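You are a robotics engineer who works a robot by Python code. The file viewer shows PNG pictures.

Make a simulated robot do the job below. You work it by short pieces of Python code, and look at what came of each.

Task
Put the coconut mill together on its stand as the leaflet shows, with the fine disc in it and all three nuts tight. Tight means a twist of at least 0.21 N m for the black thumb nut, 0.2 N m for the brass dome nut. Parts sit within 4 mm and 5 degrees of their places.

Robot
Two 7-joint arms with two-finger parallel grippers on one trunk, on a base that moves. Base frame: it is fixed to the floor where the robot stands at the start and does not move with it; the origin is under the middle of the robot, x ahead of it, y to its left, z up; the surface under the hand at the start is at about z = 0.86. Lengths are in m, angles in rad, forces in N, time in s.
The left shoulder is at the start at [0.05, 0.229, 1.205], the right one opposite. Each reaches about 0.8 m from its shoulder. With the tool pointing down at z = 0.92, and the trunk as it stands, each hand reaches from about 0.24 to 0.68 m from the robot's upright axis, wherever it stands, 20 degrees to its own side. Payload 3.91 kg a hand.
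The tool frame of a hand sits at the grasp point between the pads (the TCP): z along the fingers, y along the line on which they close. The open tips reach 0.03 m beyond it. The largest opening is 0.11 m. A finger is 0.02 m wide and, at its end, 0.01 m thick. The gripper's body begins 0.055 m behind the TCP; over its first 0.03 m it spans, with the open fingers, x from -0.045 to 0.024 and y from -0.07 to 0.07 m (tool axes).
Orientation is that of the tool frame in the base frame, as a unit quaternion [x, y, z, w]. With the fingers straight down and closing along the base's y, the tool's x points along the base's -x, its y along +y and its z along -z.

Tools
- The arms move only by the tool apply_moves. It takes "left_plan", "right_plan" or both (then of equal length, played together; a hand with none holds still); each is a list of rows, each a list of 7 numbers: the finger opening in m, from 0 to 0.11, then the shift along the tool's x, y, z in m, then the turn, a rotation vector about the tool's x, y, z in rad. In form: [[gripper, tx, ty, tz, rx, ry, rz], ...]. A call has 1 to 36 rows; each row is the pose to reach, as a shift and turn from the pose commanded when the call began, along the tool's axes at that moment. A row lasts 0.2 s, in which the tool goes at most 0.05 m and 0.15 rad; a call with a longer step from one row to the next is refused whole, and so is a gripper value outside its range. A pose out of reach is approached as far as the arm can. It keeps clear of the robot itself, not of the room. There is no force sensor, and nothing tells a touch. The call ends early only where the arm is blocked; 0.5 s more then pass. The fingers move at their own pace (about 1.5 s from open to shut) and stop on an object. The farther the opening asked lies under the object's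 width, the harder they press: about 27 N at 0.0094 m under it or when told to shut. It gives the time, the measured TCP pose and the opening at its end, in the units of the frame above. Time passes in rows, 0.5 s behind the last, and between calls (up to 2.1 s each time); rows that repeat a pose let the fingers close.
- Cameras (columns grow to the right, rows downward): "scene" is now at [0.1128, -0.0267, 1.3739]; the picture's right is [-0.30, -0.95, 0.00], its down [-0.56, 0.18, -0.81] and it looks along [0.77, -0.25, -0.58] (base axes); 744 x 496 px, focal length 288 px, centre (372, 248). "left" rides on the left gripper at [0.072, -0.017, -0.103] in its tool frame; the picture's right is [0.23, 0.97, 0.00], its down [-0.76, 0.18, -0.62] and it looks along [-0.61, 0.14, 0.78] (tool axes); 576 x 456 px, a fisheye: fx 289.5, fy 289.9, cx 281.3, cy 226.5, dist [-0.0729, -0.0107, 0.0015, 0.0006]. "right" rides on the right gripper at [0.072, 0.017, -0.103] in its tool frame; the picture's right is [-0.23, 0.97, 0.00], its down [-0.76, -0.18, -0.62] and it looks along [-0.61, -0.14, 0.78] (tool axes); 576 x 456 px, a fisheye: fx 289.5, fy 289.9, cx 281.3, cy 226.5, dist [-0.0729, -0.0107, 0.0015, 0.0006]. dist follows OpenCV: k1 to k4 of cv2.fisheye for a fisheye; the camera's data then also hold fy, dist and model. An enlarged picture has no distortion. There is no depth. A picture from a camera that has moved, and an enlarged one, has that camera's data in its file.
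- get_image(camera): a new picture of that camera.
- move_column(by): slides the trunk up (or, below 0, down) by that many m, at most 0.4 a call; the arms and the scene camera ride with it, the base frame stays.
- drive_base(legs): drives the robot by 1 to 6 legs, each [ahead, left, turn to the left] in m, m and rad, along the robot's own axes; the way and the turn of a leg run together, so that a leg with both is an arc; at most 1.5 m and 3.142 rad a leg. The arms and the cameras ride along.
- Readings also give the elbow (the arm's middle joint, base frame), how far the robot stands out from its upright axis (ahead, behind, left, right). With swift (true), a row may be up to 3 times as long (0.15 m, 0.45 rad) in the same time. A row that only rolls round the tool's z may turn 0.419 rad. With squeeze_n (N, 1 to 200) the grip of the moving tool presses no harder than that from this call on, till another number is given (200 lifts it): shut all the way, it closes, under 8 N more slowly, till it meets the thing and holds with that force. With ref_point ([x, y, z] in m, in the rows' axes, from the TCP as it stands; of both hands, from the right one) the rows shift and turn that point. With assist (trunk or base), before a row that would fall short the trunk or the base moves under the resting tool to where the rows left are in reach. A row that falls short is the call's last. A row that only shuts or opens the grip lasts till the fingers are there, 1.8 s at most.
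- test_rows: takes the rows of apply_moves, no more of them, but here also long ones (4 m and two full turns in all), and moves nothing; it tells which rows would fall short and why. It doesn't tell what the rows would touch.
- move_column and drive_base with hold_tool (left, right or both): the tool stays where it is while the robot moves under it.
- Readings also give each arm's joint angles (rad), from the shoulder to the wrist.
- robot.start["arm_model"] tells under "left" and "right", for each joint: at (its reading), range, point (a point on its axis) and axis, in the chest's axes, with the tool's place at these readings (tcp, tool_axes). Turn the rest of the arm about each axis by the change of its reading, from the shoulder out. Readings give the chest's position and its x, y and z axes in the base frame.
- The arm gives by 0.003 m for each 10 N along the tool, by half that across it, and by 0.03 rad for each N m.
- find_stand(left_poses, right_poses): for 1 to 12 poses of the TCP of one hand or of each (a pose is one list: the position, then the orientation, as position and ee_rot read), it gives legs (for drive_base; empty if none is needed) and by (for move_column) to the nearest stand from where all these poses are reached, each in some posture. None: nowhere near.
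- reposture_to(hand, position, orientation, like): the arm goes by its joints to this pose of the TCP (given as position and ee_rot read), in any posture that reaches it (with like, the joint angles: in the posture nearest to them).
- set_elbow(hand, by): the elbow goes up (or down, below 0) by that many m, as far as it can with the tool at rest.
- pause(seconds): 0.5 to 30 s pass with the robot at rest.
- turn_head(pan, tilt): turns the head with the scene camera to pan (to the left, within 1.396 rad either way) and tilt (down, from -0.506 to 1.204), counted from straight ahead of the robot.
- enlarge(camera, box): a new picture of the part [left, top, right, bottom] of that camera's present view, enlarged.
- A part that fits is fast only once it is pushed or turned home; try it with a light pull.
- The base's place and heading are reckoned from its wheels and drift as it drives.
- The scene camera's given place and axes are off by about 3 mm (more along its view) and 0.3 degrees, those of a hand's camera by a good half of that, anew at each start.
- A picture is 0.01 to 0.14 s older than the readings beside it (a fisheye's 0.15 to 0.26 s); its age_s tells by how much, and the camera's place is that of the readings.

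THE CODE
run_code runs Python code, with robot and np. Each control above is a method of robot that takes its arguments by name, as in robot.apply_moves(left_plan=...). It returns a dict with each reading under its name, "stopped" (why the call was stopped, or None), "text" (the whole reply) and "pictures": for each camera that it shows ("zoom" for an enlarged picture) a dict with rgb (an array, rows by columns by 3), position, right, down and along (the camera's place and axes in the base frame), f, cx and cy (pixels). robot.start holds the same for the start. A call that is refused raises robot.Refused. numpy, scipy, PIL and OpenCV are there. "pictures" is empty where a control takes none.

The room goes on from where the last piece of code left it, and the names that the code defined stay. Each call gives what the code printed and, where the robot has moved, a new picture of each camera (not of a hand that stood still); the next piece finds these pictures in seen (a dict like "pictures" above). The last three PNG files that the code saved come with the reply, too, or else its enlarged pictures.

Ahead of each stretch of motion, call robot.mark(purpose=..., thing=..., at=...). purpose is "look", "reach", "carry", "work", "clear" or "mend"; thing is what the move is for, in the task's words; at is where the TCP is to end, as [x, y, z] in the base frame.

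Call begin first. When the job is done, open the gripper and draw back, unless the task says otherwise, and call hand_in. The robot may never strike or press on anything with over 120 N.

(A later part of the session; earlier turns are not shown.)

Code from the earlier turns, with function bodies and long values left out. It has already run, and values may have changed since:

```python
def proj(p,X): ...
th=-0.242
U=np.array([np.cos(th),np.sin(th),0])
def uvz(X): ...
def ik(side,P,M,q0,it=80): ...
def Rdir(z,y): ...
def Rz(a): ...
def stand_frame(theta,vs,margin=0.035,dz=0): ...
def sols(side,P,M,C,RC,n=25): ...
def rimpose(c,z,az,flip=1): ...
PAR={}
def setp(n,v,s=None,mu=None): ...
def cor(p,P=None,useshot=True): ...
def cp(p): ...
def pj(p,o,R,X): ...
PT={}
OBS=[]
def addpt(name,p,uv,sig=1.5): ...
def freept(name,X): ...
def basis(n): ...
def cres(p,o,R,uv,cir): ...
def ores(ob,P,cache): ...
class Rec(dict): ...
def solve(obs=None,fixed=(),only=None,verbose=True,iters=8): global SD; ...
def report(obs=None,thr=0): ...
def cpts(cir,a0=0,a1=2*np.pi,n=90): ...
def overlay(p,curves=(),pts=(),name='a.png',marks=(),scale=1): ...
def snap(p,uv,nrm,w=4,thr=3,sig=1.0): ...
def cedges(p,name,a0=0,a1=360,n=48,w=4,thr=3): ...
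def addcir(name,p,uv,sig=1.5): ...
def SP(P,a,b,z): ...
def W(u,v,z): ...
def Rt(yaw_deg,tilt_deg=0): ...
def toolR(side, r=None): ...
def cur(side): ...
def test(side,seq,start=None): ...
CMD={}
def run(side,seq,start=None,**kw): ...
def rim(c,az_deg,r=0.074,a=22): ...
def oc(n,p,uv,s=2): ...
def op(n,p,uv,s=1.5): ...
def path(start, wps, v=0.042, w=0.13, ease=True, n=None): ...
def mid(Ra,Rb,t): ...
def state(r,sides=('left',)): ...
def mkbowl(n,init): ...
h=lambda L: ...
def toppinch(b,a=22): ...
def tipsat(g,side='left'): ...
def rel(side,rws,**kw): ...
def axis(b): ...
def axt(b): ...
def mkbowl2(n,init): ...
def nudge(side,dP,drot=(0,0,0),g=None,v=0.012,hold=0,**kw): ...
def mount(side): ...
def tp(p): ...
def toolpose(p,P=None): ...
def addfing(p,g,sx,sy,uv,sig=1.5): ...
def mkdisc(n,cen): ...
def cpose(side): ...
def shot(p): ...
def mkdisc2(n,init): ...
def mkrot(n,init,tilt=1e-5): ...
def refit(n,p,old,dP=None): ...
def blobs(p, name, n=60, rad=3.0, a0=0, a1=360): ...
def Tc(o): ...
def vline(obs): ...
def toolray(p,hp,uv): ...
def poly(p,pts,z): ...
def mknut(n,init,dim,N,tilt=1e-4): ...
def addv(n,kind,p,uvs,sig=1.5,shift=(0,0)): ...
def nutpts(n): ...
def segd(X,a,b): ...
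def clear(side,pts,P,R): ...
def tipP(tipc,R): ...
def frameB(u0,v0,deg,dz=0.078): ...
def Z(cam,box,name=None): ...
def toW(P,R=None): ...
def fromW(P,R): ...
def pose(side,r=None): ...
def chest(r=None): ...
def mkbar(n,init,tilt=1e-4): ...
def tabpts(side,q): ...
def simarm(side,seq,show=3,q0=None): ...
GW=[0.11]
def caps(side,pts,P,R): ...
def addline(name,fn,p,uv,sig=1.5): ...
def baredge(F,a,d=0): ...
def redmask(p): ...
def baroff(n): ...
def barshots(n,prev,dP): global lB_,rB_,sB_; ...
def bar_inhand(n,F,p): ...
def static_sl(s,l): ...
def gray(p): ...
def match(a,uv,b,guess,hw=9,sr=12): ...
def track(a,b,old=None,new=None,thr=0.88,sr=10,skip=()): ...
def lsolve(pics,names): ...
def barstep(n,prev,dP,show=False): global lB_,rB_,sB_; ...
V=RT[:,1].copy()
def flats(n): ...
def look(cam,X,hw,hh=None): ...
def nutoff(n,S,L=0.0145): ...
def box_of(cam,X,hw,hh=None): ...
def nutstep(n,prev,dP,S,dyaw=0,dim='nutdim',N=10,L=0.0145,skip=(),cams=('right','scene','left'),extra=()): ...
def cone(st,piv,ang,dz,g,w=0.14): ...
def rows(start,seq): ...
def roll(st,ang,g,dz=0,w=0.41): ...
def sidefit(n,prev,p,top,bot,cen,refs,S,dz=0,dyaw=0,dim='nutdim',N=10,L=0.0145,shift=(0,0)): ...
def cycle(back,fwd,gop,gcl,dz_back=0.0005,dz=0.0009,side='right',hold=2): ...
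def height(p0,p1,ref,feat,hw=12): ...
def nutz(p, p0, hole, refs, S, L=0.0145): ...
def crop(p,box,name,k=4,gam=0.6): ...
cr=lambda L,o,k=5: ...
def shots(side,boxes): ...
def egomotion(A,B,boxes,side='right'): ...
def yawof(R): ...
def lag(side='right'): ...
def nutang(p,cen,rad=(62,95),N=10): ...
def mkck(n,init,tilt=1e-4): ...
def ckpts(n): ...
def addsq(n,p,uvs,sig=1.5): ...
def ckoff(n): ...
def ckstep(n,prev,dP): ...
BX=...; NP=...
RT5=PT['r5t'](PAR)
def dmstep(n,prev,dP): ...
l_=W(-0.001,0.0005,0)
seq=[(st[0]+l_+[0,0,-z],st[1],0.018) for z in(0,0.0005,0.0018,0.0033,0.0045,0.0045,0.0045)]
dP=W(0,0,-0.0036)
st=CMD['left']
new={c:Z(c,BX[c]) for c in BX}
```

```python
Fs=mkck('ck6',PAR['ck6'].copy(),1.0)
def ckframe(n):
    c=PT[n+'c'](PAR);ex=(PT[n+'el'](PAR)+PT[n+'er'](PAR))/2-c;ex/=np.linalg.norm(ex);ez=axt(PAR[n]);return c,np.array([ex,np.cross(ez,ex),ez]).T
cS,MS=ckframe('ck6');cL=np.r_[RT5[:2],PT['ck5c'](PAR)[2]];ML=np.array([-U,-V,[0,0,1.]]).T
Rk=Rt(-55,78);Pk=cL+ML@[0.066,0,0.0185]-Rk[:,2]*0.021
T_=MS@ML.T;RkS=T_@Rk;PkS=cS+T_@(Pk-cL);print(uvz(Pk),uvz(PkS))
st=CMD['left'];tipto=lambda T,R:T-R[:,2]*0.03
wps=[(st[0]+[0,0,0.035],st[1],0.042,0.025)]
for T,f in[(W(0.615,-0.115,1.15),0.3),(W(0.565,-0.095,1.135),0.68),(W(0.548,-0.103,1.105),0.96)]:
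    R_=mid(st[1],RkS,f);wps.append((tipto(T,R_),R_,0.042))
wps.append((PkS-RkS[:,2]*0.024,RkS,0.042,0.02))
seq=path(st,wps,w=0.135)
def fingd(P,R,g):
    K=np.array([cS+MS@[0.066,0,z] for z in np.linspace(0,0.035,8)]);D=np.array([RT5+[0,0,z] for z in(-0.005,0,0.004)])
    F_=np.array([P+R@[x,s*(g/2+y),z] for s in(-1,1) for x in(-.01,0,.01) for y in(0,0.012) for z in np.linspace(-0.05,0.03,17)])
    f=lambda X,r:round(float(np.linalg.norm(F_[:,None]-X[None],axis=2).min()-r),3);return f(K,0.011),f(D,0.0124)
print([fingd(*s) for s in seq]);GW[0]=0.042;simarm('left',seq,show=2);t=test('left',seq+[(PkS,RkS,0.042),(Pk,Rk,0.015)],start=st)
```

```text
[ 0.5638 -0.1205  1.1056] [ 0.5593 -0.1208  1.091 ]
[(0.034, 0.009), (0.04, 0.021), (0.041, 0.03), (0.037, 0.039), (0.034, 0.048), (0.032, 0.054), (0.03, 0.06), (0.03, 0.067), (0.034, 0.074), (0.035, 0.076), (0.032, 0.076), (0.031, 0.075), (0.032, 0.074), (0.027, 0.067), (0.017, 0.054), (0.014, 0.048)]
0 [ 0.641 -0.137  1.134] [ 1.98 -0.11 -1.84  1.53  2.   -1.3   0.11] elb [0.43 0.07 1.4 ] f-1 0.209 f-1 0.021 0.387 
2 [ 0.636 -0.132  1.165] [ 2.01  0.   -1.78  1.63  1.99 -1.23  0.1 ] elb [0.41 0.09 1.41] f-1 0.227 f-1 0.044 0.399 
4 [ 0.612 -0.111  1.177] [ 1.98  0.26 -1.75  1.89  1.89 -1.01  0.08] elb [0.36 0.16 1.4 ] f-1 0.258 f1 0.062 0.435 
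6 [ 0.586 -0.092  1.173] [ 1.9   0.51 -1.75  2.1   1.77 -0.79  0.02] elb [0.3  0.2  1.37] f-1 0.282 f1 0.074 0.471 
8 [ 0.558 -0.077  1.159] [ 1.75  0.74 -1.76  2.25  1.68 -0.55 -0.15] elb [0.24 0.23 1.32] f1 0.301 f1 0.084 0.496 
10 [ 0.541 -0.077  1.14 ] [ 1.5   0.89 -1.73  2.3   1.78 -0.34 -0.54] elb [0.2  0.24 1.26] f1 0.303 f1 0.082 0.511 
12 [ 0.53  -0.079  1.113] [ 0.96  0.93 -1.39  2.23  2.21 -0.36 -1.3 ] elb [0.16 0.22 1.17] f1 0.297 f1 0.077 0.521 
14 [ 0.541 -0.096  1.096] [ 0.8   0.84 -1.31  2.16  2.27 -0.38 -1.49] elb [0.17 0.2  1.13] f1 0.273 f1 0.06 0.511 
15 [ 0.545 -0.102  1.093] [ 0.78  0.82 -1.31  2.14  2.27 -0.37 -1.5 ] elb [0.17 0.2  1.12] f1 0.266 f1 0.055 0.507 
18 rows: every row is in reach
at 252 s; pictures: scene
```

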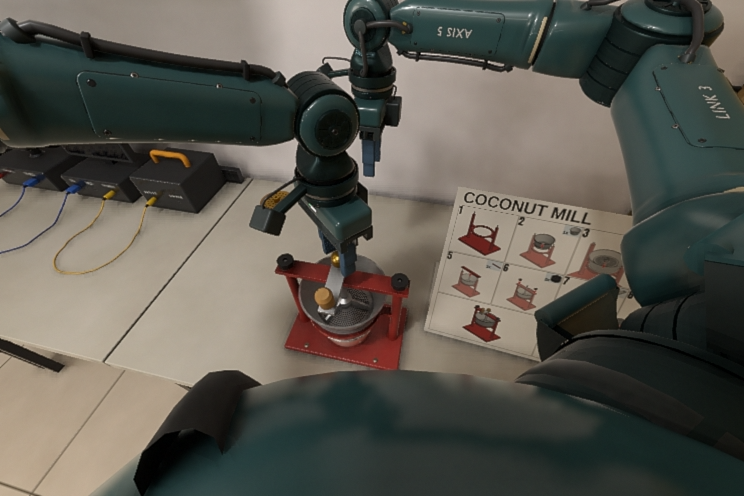

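```python
robot.mark(purpose='reach',thing='crank',at=list(map(float,fromW(PkS,RkS)[0])))
r=run('left',seq+seq[-1:]*2,start=st)
KS=cS+MS@[0.066,0,0.0185]
mknut('dm5',np.r_[RT5[:2],PAR['dm4'][2],0,0,PAR['dm4'][5]],'domedim',12,0.02)
lK1=look('left',(KS+RT5)/2,95);sK1=look('scene',RT5+W(-0.04,0,0),54,36);rK1=look('right',RT5+W(-0.01,0,0),30)
for p,nm in((lK1,'a.png'),(sK1,'b.png'),(rK1,'c.png')): overlay(p,[],ckpts('ck6')+nutpts('dm5')+list(tipsat(0.042,'left')),nm,scale=2)
```

```text
t 255.3 stopped None chest [0.2107, -0.3351, 1.2811]
left uvz [ 0.5451 -0.1021  1.0923] grip 0.0417 q [0.775, 0.819, -1.306, 2.149, 2.244, -0.372, -1.485] elb [0.163 0.197 1.124]
   err mm(uvz) [ 0.  -0.5 -1. ] rot mrad(uvz) [ 1.3 -0.2  2.2]
at 255 s; pictures: scene, left, a.png, b.png, c.png
```

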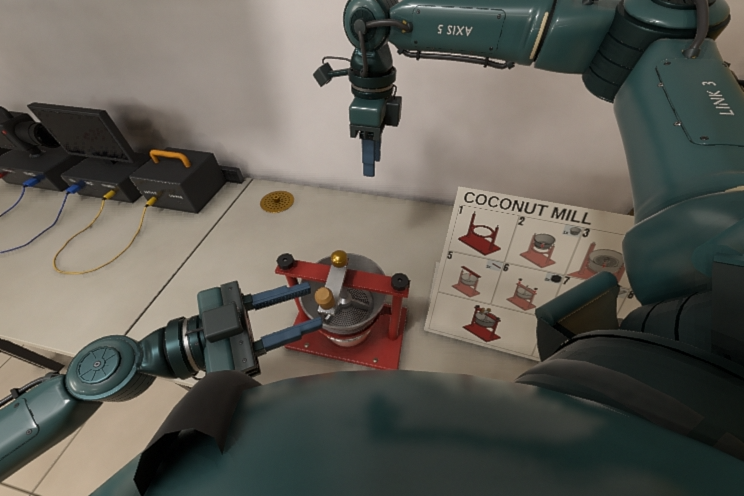

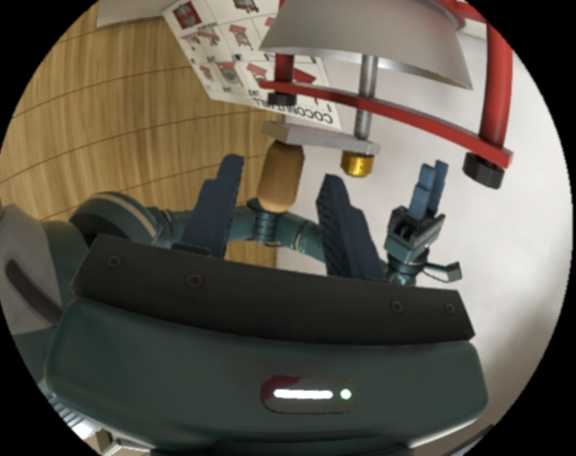

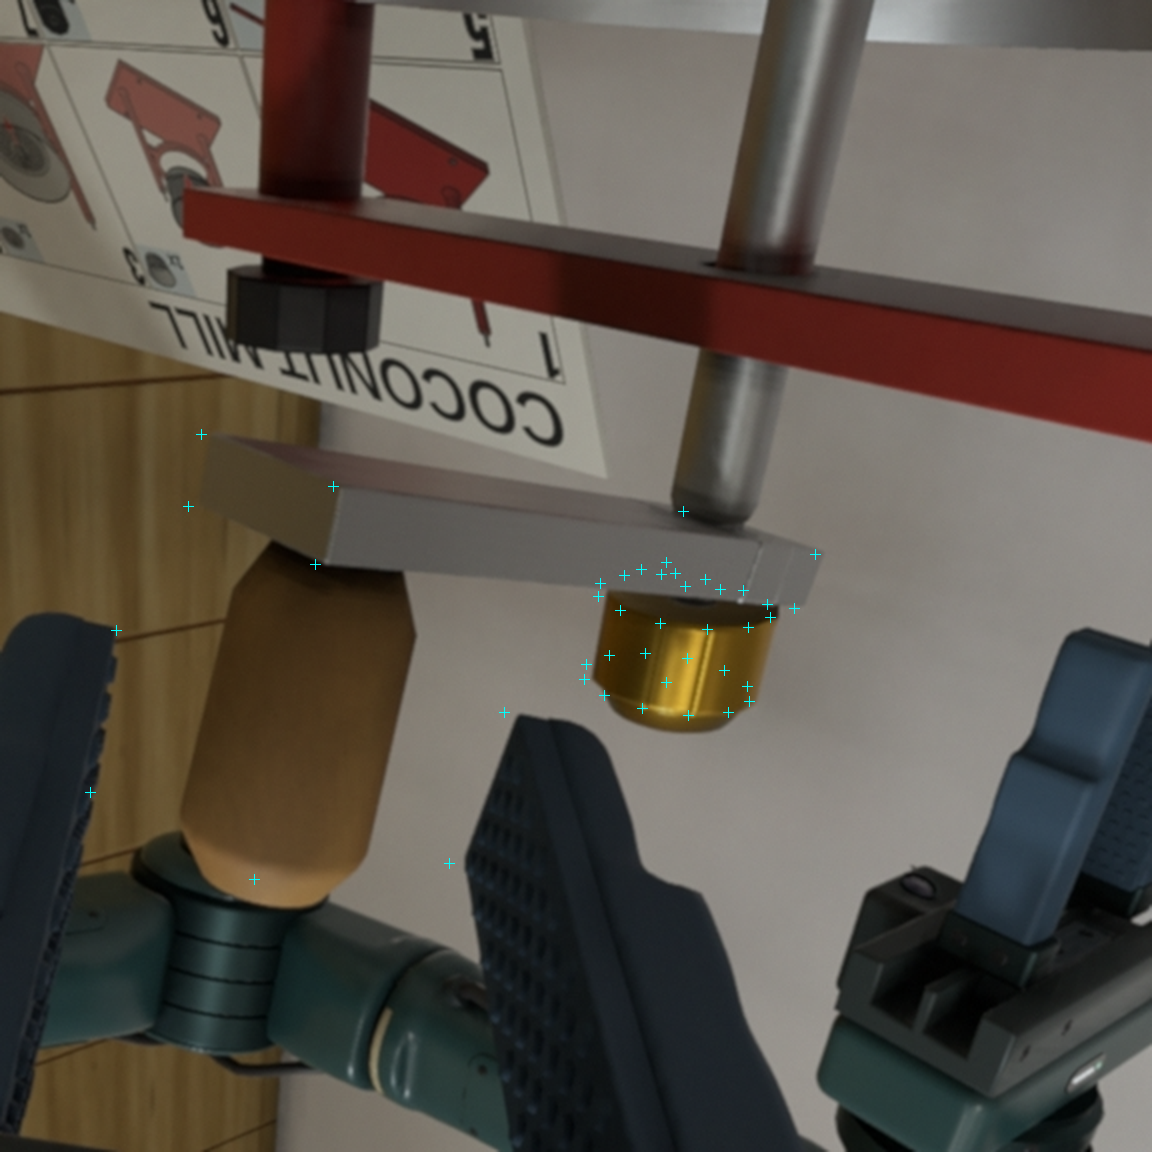

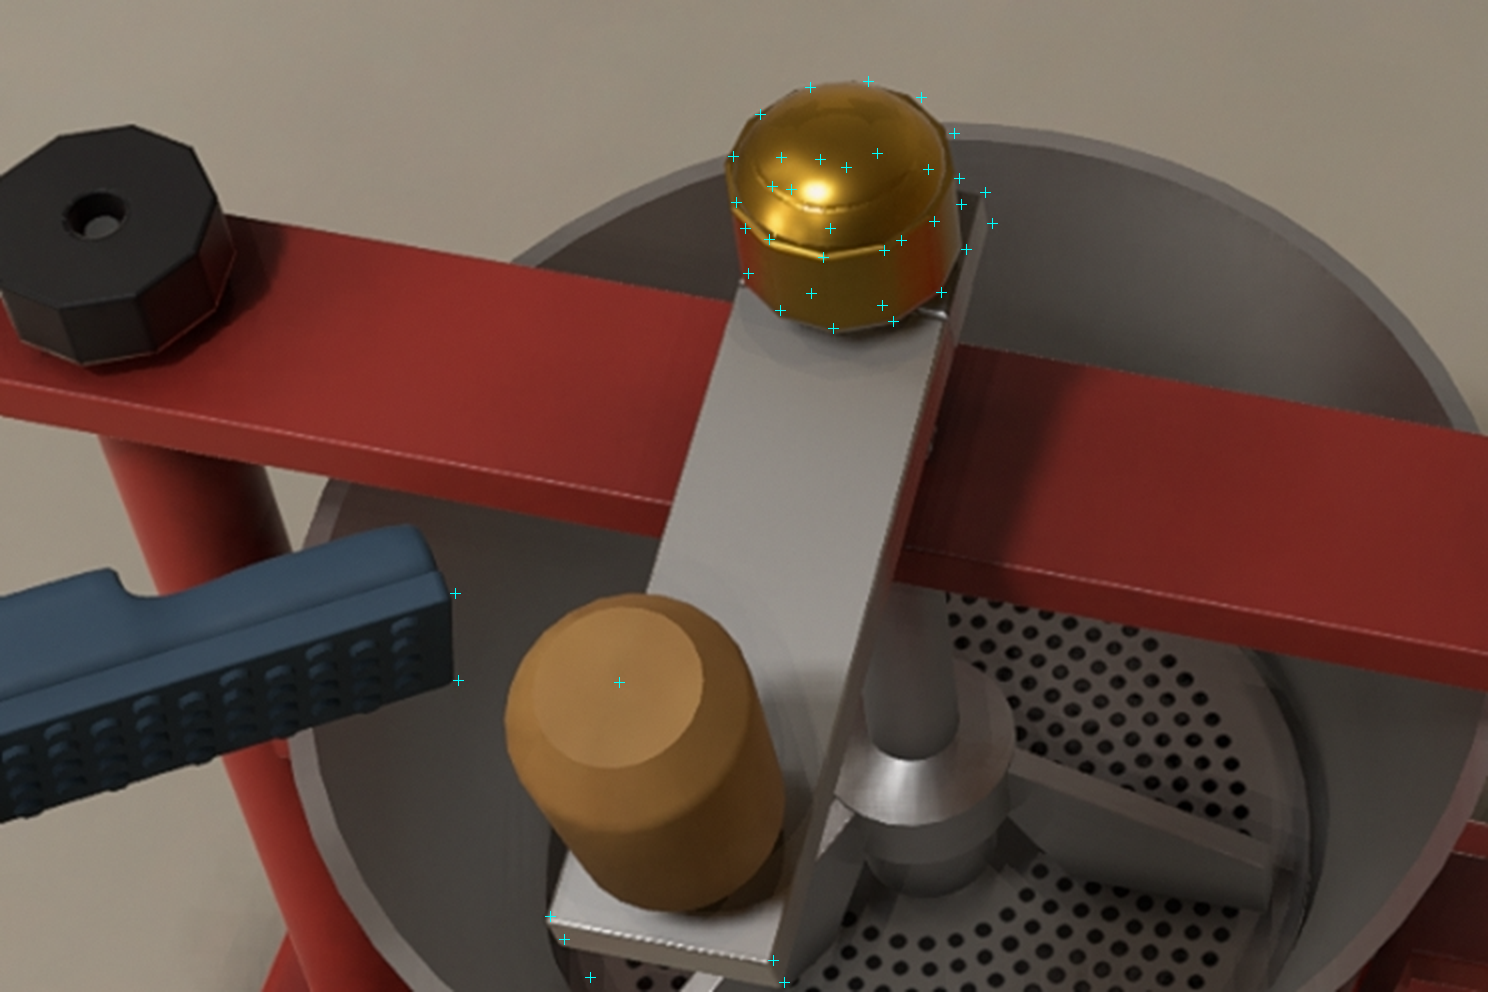

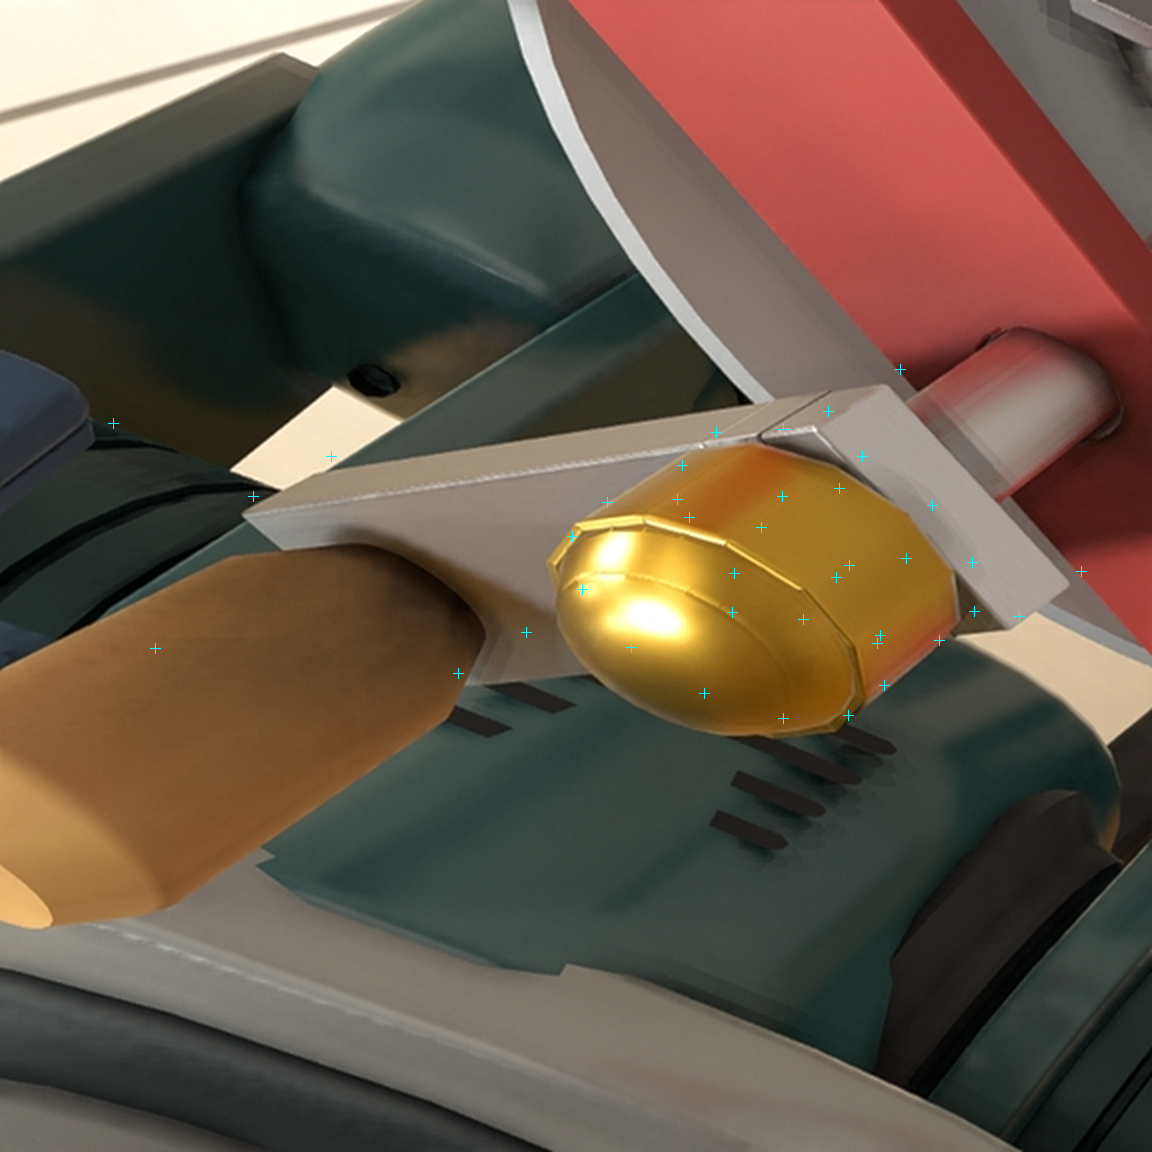

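```python
st=CMD['left'];seq=path(st,[(PkS,RkS,0.042)],v=0.01)+[(PkS,RkS,0.042),(PkS,RkS,0.014),(PkS,RkS,0.014)]
r=run('left',seq,start=st)
BXl=box_of('left',(KS+RT5)/2+[0,0,-0.003],105);lK2=Z('left',BXl)
robot.mark(purpose='work',thing='crank',at=list(map(float,fromW(Pk,Rk)[0])))
lv=[]
for f in(0.1,0.27,0.47,0.67,0.85,0.96,1,1,1):
    M_=mid(MS,ML,f);c_=cS+(cL-cS)*f;T2=M_@ML.T;lv.append((c_+T2@(Pk-cL),T2@Rk,0.014))
r=run('left',lv,start=CMD['left'])
mkck('ck7',np.r_[cL,0,0,np.radians(-180)+th],0.1)
lK3=Z('left',BXl);sK3=look('scene',RT5+W(-0.04,0,0),54,36);rK3=look('right',RT5+W(-0.025,0,0),38)
for p,nm in((lK3,'a.png'),(sK3,'b.png'),(rK3,'c.png')): overlay(p,[],ckpts('ck7')+['bar6FR','bar6FRb'],nm,scale=2)
```

```text
t 257.6 stopped None chest [0.2109, -0.3351, 1.2814]
left uvz [ 0.5592 -0.1219  1.0904] grip 0.0224 q [0.84, 0.747, -1.391, 2.126, 2.201, -0.298, -1.436] elb [0.19  0.198 1.125]
   err mm(uvz) [-0.1 -1.1 -0.6] rot mrad(uvz) [3.3 0.9 3.2]
t 259.5 stopped None chest [0.2108, -0.3351, 1.2814]
left uvz [ 0.5639 -0.1196  1.1037] grip 0.0224 q [1.143, 0.749, -1.606, 2.155, 2.176, -0.232, -1.08] elb [0.218 0.224 1.18 ]
   err mm(uvz) [ 0.1  1.  -2. ] rot mrad(uvz) [-2.6 -2.   5.3]
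at 260 s; pictures: scene, left, a.png, b.png, c.png
```

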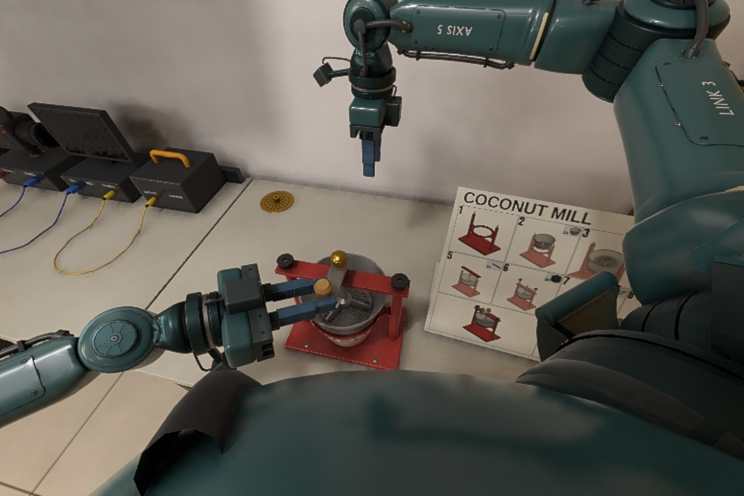

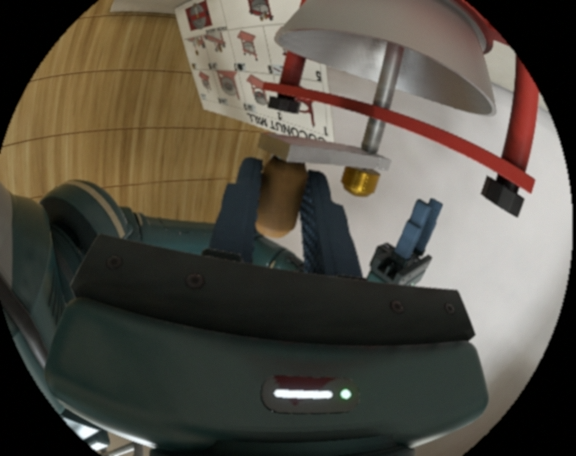

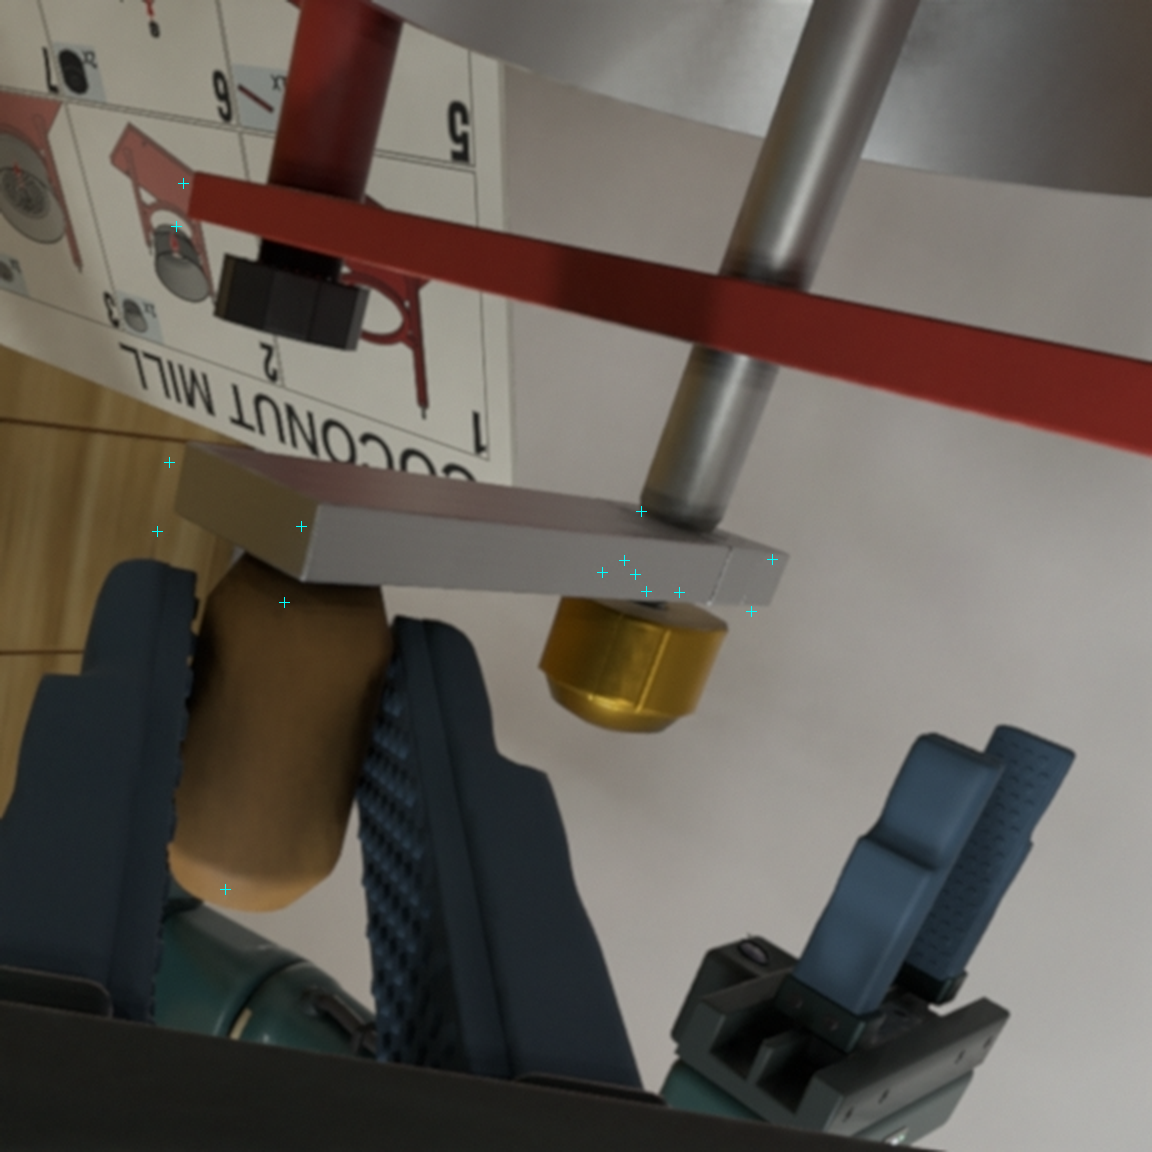

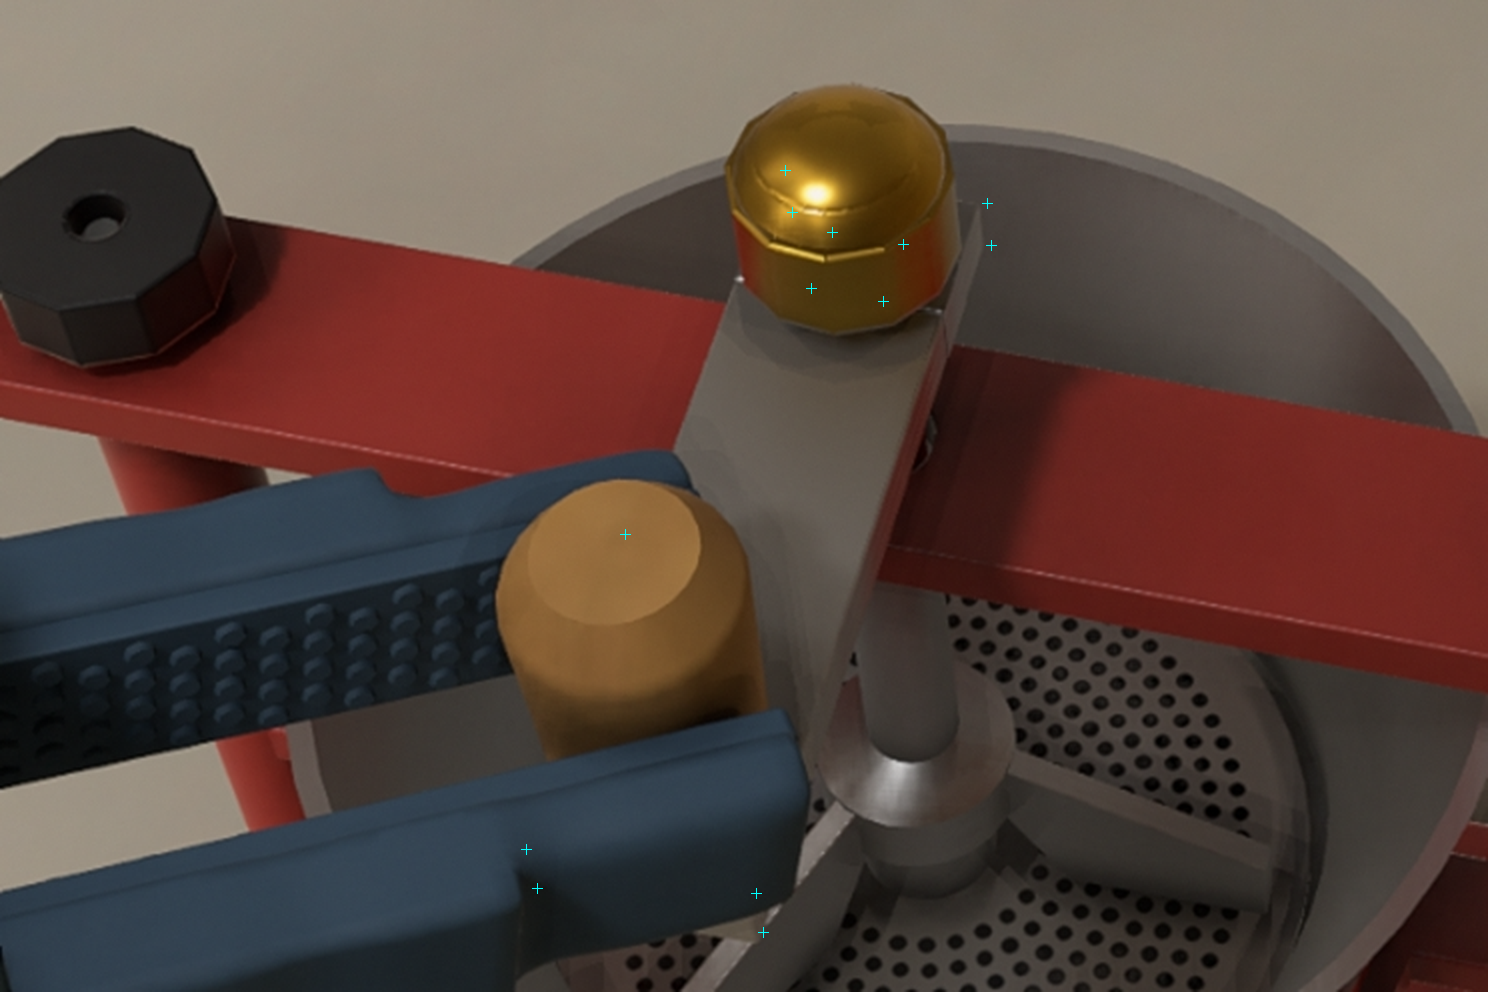

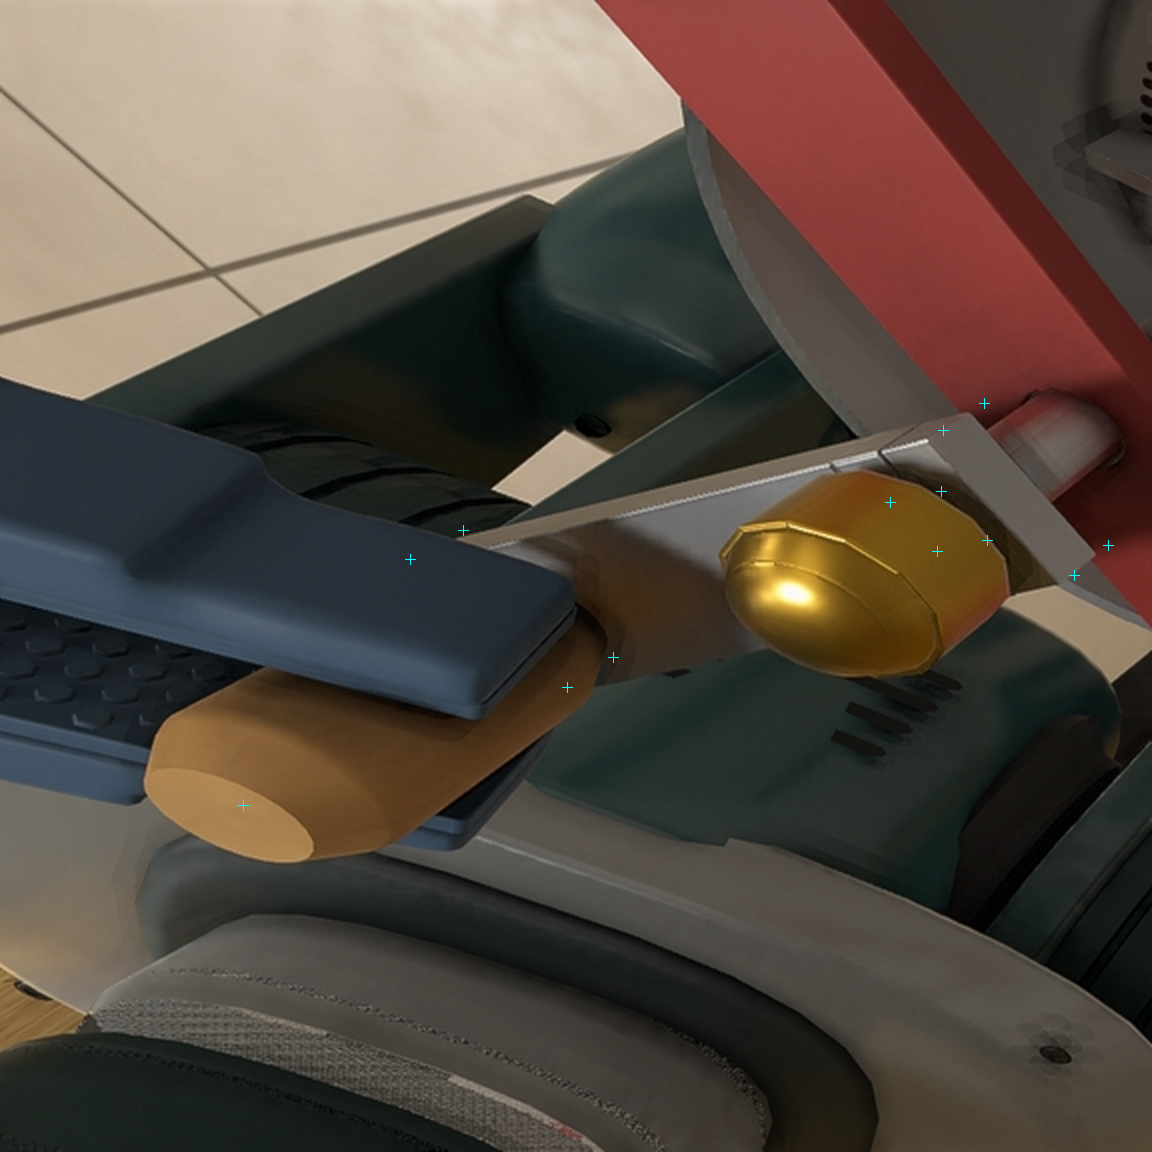

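```python
for k,uv in dict(el=(175,513),elb=(187,446),er=(302,582),erb=(320,506),sr=(770,605),srb=(790,554)).items(): addpt('ck7'+k,lK3,h(uv))
addpt('bar6FR',lK3,h((188,216)));addpt('bar6FRb',lK3,h((195,172)))
addline('barFb',lambda P:(PT['bar6FRb'](P),PT['bar6FLb'](P)),lK3,h([(500,235),(900,311),(1140,360)]),3) if False else None
addpt('ck7k',sK3,h((614,552)));addpt('ck7sl',sK3,h((979,206)),2.5)
for k,uv in dict(sr=(930,440),srb=(969,412),sl=(1058,583),slb=(1094,554),k=(230,814)).items(): addpt('ck7'+k,rK3,h(uv),2)
addcir('bar6hC',rK3,h([(1027,397),(1050,389),(1085,398),(1113,420),(1124,445),(1112,465)]),2)
addv('dm5','t',sK3,h([(769,247),(826,261),(885,251),(733,210),(724,168),(745,123),(906,95),(946,127)]),2,shift=(-2,2));addv('dm5','b',sK3,h([(779,317),(836,334),(897,323),(944,291)]),2,shift=(0,2))
addv('dm5','t',rK3,h([(737,523),(784,523),(843,537),(899,570),(937,611),(946,649)]),2,shift=(-8,6))
pics=(lK3,sK3,rK3);lsolve(pics,['ck7','dm5']);report([o for o in OBS if any(o[2] is q for q in pics)],1.8);ckoff('ck7');nutoff('dm5',RT5,0.0125);print(flats('dm5'))
for p,nm in((lK3,'a.png'),(sK3,'b.png'),(rK3,'c.png')): overlay(p,[],ckpts('ck7')+nutpts('dm5')+['bar6FR','bar6FRb'],nm,scale=1)
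```

```text
ck7 hole bottom - tip mm [ -0.45   0.73 -18.79] tilt [-13.   7.] yaw -179.65 rotor yaw -88.67 sd [0.4 0.3 0.4 3.7 8.9 5.3]
dm5 bottom-stud mm [-0.03  0.67 -6.5 ] tilt mrad uv [-1. -2.] sd [ 0.5  0.3  0.4 15.3 12.2 11.6]
[ 24.9  54.9  84.9 114.9 144.9 174.9]
at 260 s; pictures: a.png, b.png, c.png
```

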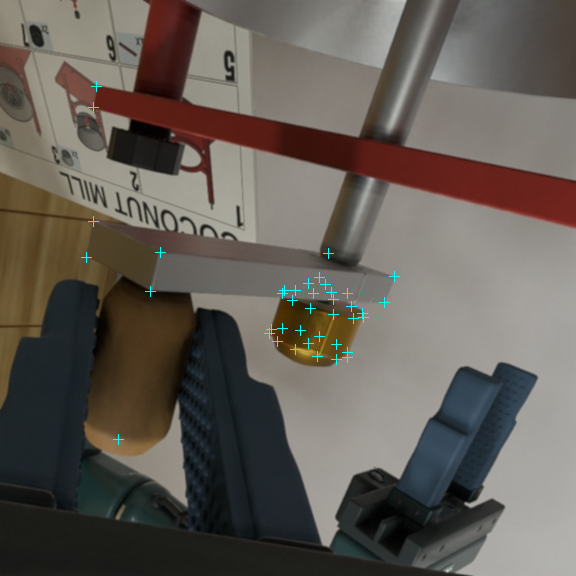

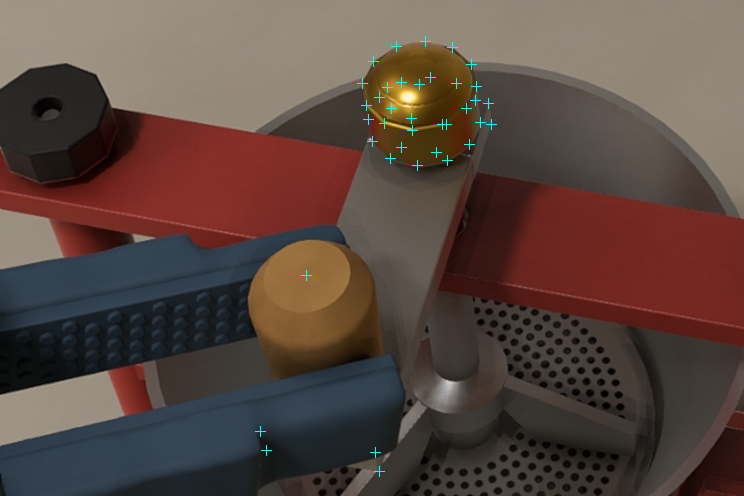

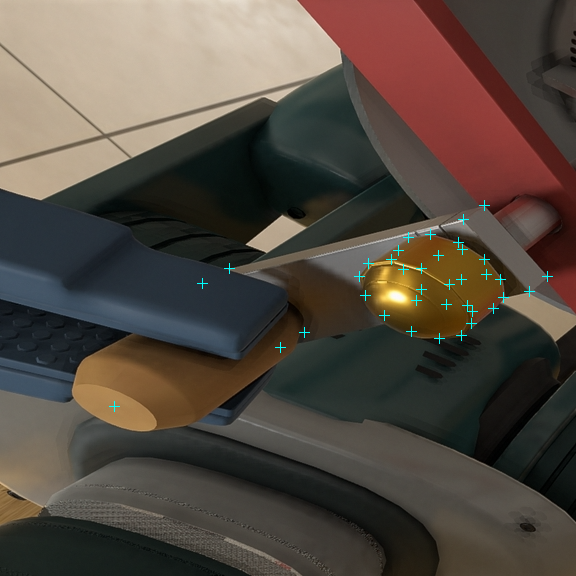

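```python
def boxpts(x,y,z,n=7):
    G=np.array(np.meshgrid(np.linspace(*x,n),np.linspace(*y,n),np.linspace(*z,n))).reshape(3,-1).T
    return G
def handpts(g,side):
    s=1 if side=='right' else -1;B={}
    for k in(-1,1):
        B['tip%d'%k]=boxpts((-.01,.01),(k*g/2,k*(g/2+.011)),(0.008,0.03),5);B['fin%d'%k]=boxpts((-.01,.01),(k*g/2,k*(g/2+.017)),(-0.055,0.008),6)
    B['body']=boxpts((-.022,.022),(-.072,.072),(-.105,-.055),10);B['back']=boxpts((-.046,-.022),(-.022,.022),(-.10,-.058),6)
    B['cam']=boxpts((0.058,0.10),(s*0.017-.02,s*0.017+.02),(-.135,-.092),6);B['wrist']=boxpts((-.036,.036),(-.036,.036),(-.16,-.105),6)
    return B
def corners(G): return np.array([[a,b,c] for a in(G[:,0].min(),G[:,0].max()) for b in(G[:,1].min(),G[:,1].max()) for c in(G[:,2].min(),G[:,2].max())])
PLn,RLn=pose('left');PRn,RRn=pose('right');HL=handpts(0.0224,'left');HR=handpts(0.0407,'right')
sA=Z('scene',[180,240,350,385]);overlay(sA,[],[PLn+RLn@c for k in('body','back','tip1','tip-1') for c in corners(HL[k])],'a.png',scale=2)
sB=Z('scene',[295,40,435,185]);overlay(sB,[],[PRn+RRn@c for k in('body','back','cam') for c in corners(HR[k])],'b.png',scale=2)
from scipy.spatial import cKDTree
LW={k:PLn+G@RLn.T for k,G in HL.items()};TR={k:cKDTree(G) for k,G in LW.items()}
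def gap(P,R,g):
    out=[]
    for k,G in handpts(g,'right').items():
        X_=P+G@R.T
        for kk,t_ in TR.items(): out.append((t_.query(X_)[0].min(),k,kk))
    return min(out)
Pd=np.r_[PT['dm5c'](PAR)[:2],1.116]
for g in(0.034,):
    gs=sorted([(gap(Pd,Rt(y,0),g),y) for y in range(-240,120,6)]);print(g,gs[:3]);print([x for x in gs if x[0][1]=='cam'][:2],[x for x in gs if x[0][1]=='body'][:2])
```

```text
0.034 [((np.float64(0.0062405700414341425), 'fin-1', 'tip1'), -78), ((np.float64(0.0062405700414341425), 'fin1', 'tip1'), 102), ((np.float64(0.0062422671167337495), 'fin-1', 'tip1'), -114)]
[] []
at 260 s; pictures: a.png, b.png
```

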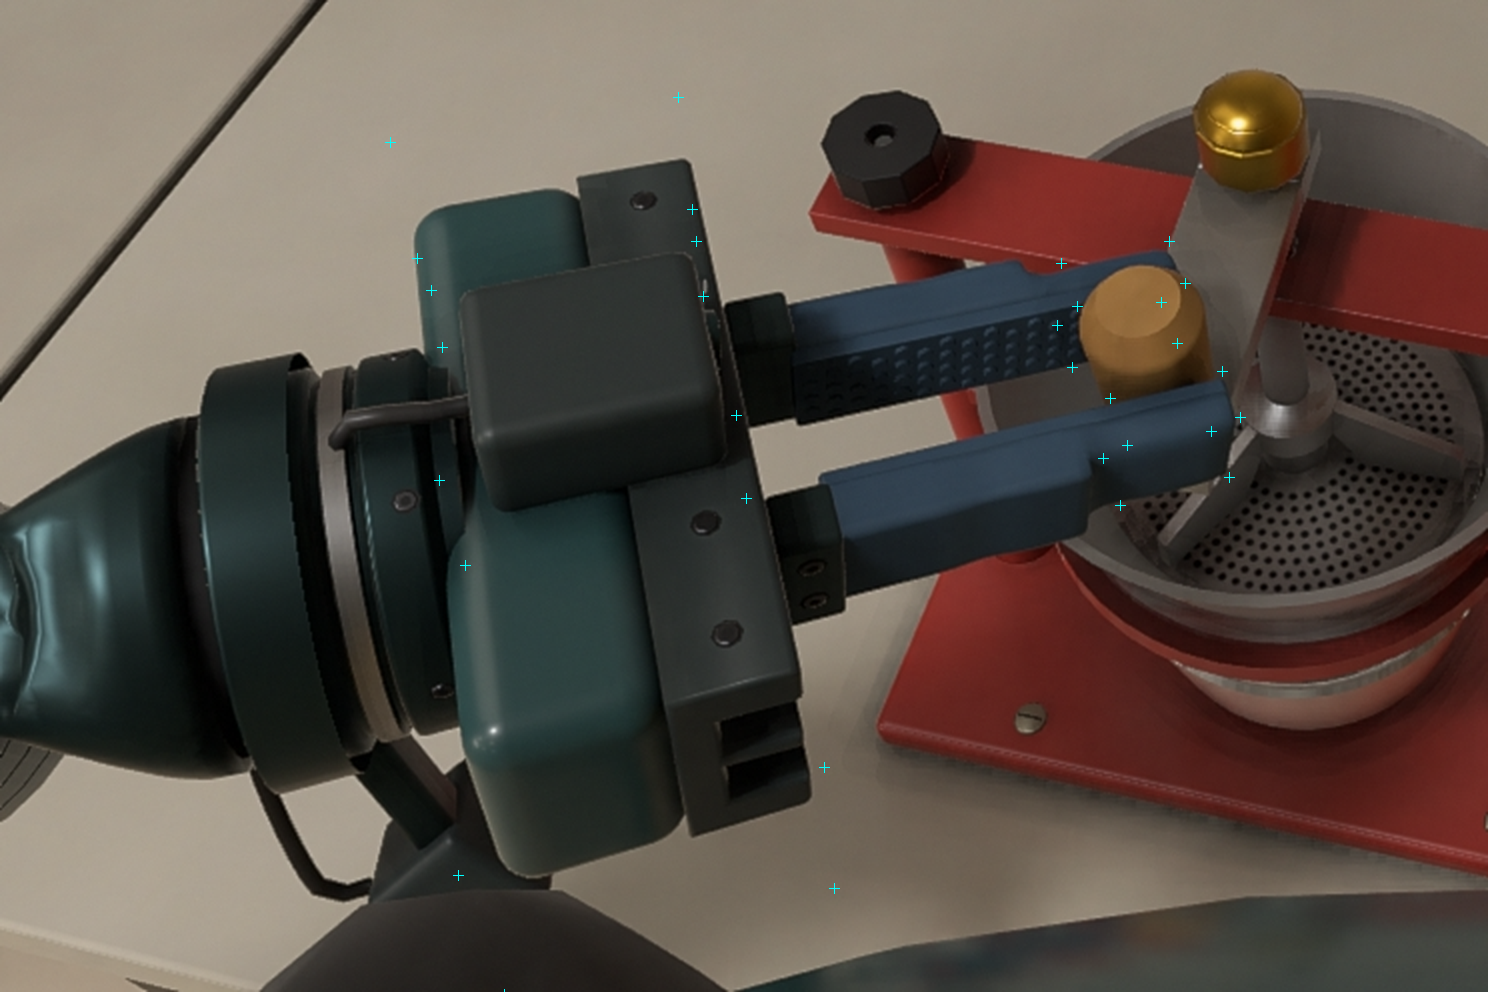

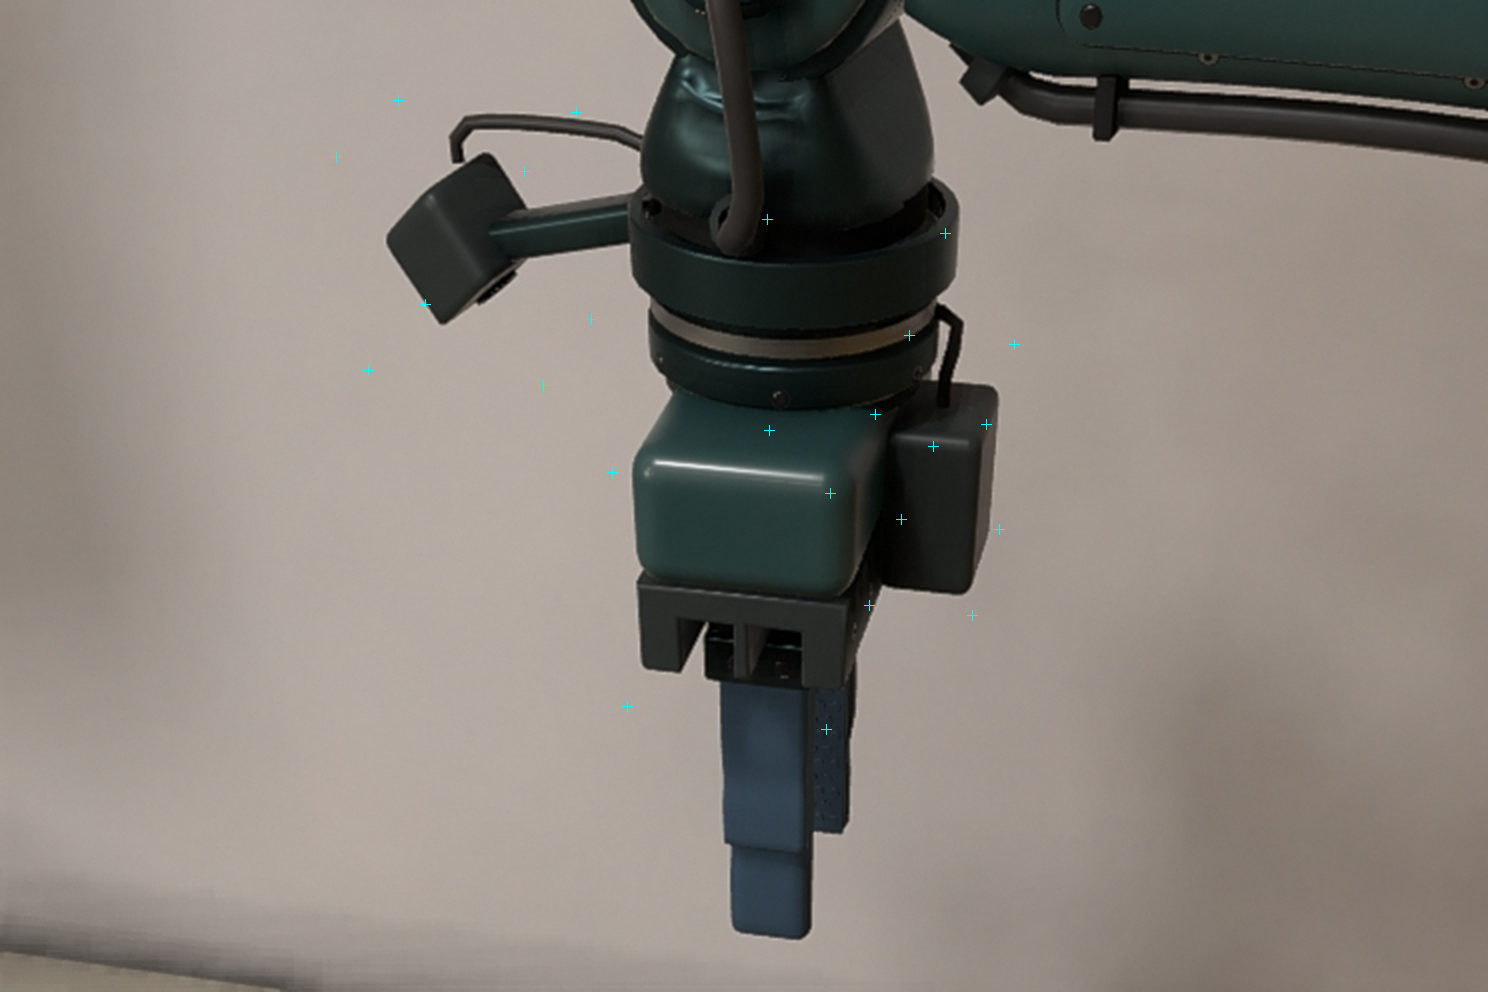

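```python
def gaps(P,R,g):
    return {(k,kk):t_.query(P+G@R.T)[0].min() for k,G in handpts(g,'right').items() for kk,t_ in TR.items()}
A_=[gaps(Pd,Rt(y,0),0.033) for y in range(-240,120,8)];mn={k:min(a[k] for a in A_) for k in A_[0]};print({k:round(v_,3) for k,v_ in mn.items() if v_<0.04})
st=CMD['right'];Rs=Rt(55,0);Pd=np.r_[PT['dm5c'](PAR)[:2],1.121]+W(-0.0006,0.0003,0)
seq=path(st,[(W(0.74,-0.141,1.165),Rt(-25,0),0.033),(Pd+W(0.006,0,0.034),Rt(38,0),0.033),(Pd+[0,0,0.016],Rs,0.033,0.012),(Pd,Rs,0.033,0.007)],w=0.145)
print([round(gap(*s)[0],3) for s in seq]);GW[0]=0.033;simarm('right',seq,show=4)
s2=roll(seq[-1],np.radians(278),0.017,w=0.9);s3=roll(s2[-1],-np.radians(330),0.033,w=0.9)
t=test('right',seq+s2+s3,start=st) if len(seq+s2+s3)<=36 else test('right',seq[::2]+s2+s3,start=st)
```

```text
{('tip-1', 'tip1'): np.float64(0.013), ('tip-1', 'fin1'): np.float64(0.026), ('fin-1', 'tip-1'): np.float64(0.035), ('fin-1', 'tip1'): np.float64(0.007), ('fin-1', 'fin1'): np.float64(0.021), ('tip1', 'tip1'): np.float64(0.012), ('tip1', 'fin1'): np.float64(0.026), ('fin1', 'tip-1'): np.float64(0.035), ('fin1', 'tip1'): np.float64(0.007), ('fin1', 'fin1'): np.float64(0.02), ('body', 'back'): np.float64(0.037)}
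[np.float64(0.193), np.float64(0.183), np.float64(0.174), np.float64(0.167), np.float64(0.159), np.float64(0.149), np.float64(0.14), np.float64(0.131), np.float64(0.122), np.float64(0.113), np.float64(0.102), np.float64(0.087), np.float64(0.071), np.float64(0.057), np.float64(0.044), np.float64(0.034), np.float64(0.026), np.float64(0.016), np.float64(0.013), np.float64(0.013), np.float64(0.013), np.float64(0.012)]
0 [ 0.834 -0.145  1.161] [ 1.88  0.78 -1.8   1.55 -1.35  1.57 -0.21] elb [ 0.77 -0.44  1.35] f-1 0.151 f-1 0.141 0.176 
4 [ 0.784 -0.143  1.164] [ 1.88  0.79 -1.76  1.72 -1.35  1.57 -0.61] elb [ 0.77 -0.44  1.35] f-1 0.15 f-1 0.121 0.237 
8 [ 0.735 -0.141  1.165] [ 1.87  0.78 -1.71  1.87 -1.34  1.58 -1.  ] elb [ 0.77 -0.44  1.35] f-1 0.159 f-1 0.089 0.268 
12 [ 0.679 -0.138  1.162] [ 1.86  0.73 -1.67  2.01 -1.34  1.57 -1.37] elb [ 0.77 -0.42  1.35] upper 0.169 f1 0.049 0.267 
16 [ 0.645 -0.136  1.152] [ 1.82  0.68 -1.63  2.09 -1.36  1.56 -1.8 ] elb [ 0.77 -0.41  1.34] upper 0.163 f1 0.03 0.266 
20 [ 0.641 -0.136  1.123] [ 1.75  0.68 -1.66  2.11 -1.44  1.52 -2.  ] elb [ 0.78 -0.4   1.33] upper 0.147 f-1 0.012 0.264 
21 [ 0.641 -0.136  1.121] [ 1.75  0.68 -1.67  2.11 -1.44  1.52 -2.  ] elb [ 0.78 -0.4   1.32] upper 0.146 f-1 0.012 0.264 
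26 rows: every row is in reach
at 260 s; pictures: scene
```

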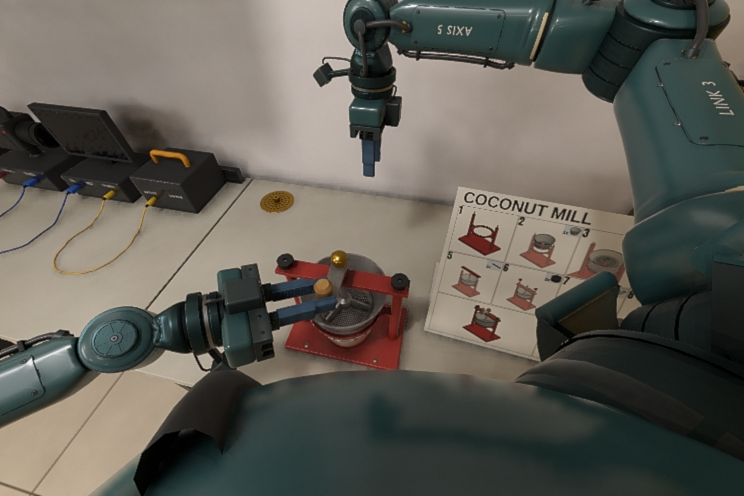

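```python
seq=[(P,R,0.036) for P,R,g in seq]
robot.mark(purpose='reach',thing='brass dome nut',at=list(map(float,fromW(Pd,Rs)[0])))
r=run('right',seq+seq[-1:]*2,start=st)
X=PT['dm5c'](PAR);BX=dict(right=box_of('right',X,75),scene=box_of('scene',X+W(-0.01,0,0),36,24),left=box_of('left',X-[0,0,0.012],40))
NP={c:Z(c,BX[c]) for c in BX}
for c,nm in zip(BX,('a.png','b.png','c.png')): overlay(NP[c],[],nutpts('dm5')+['ck7sr','ck7srb','ck7sl'],nm,scale=1 if c=='scene' else 2)
```

```text
t 264.5 stopped None chest [0.2112, -0.3363, 1.2841]
right uvz [ 0.6429 -0.1376  1.1195] grip 0.0364 q [1.735, 0.681, -1.662, 2.108, -1.456, 1.517, -1.997] elb [ 0.779 -0.393  1.321]
   err mm(uvz) [ 2.  -1.1 -1.5] rot mrad(uvz) [ 1.1 -2.  -1.2]
at 265 s; pictures: scene, right, a.png, b.png, c.png
```

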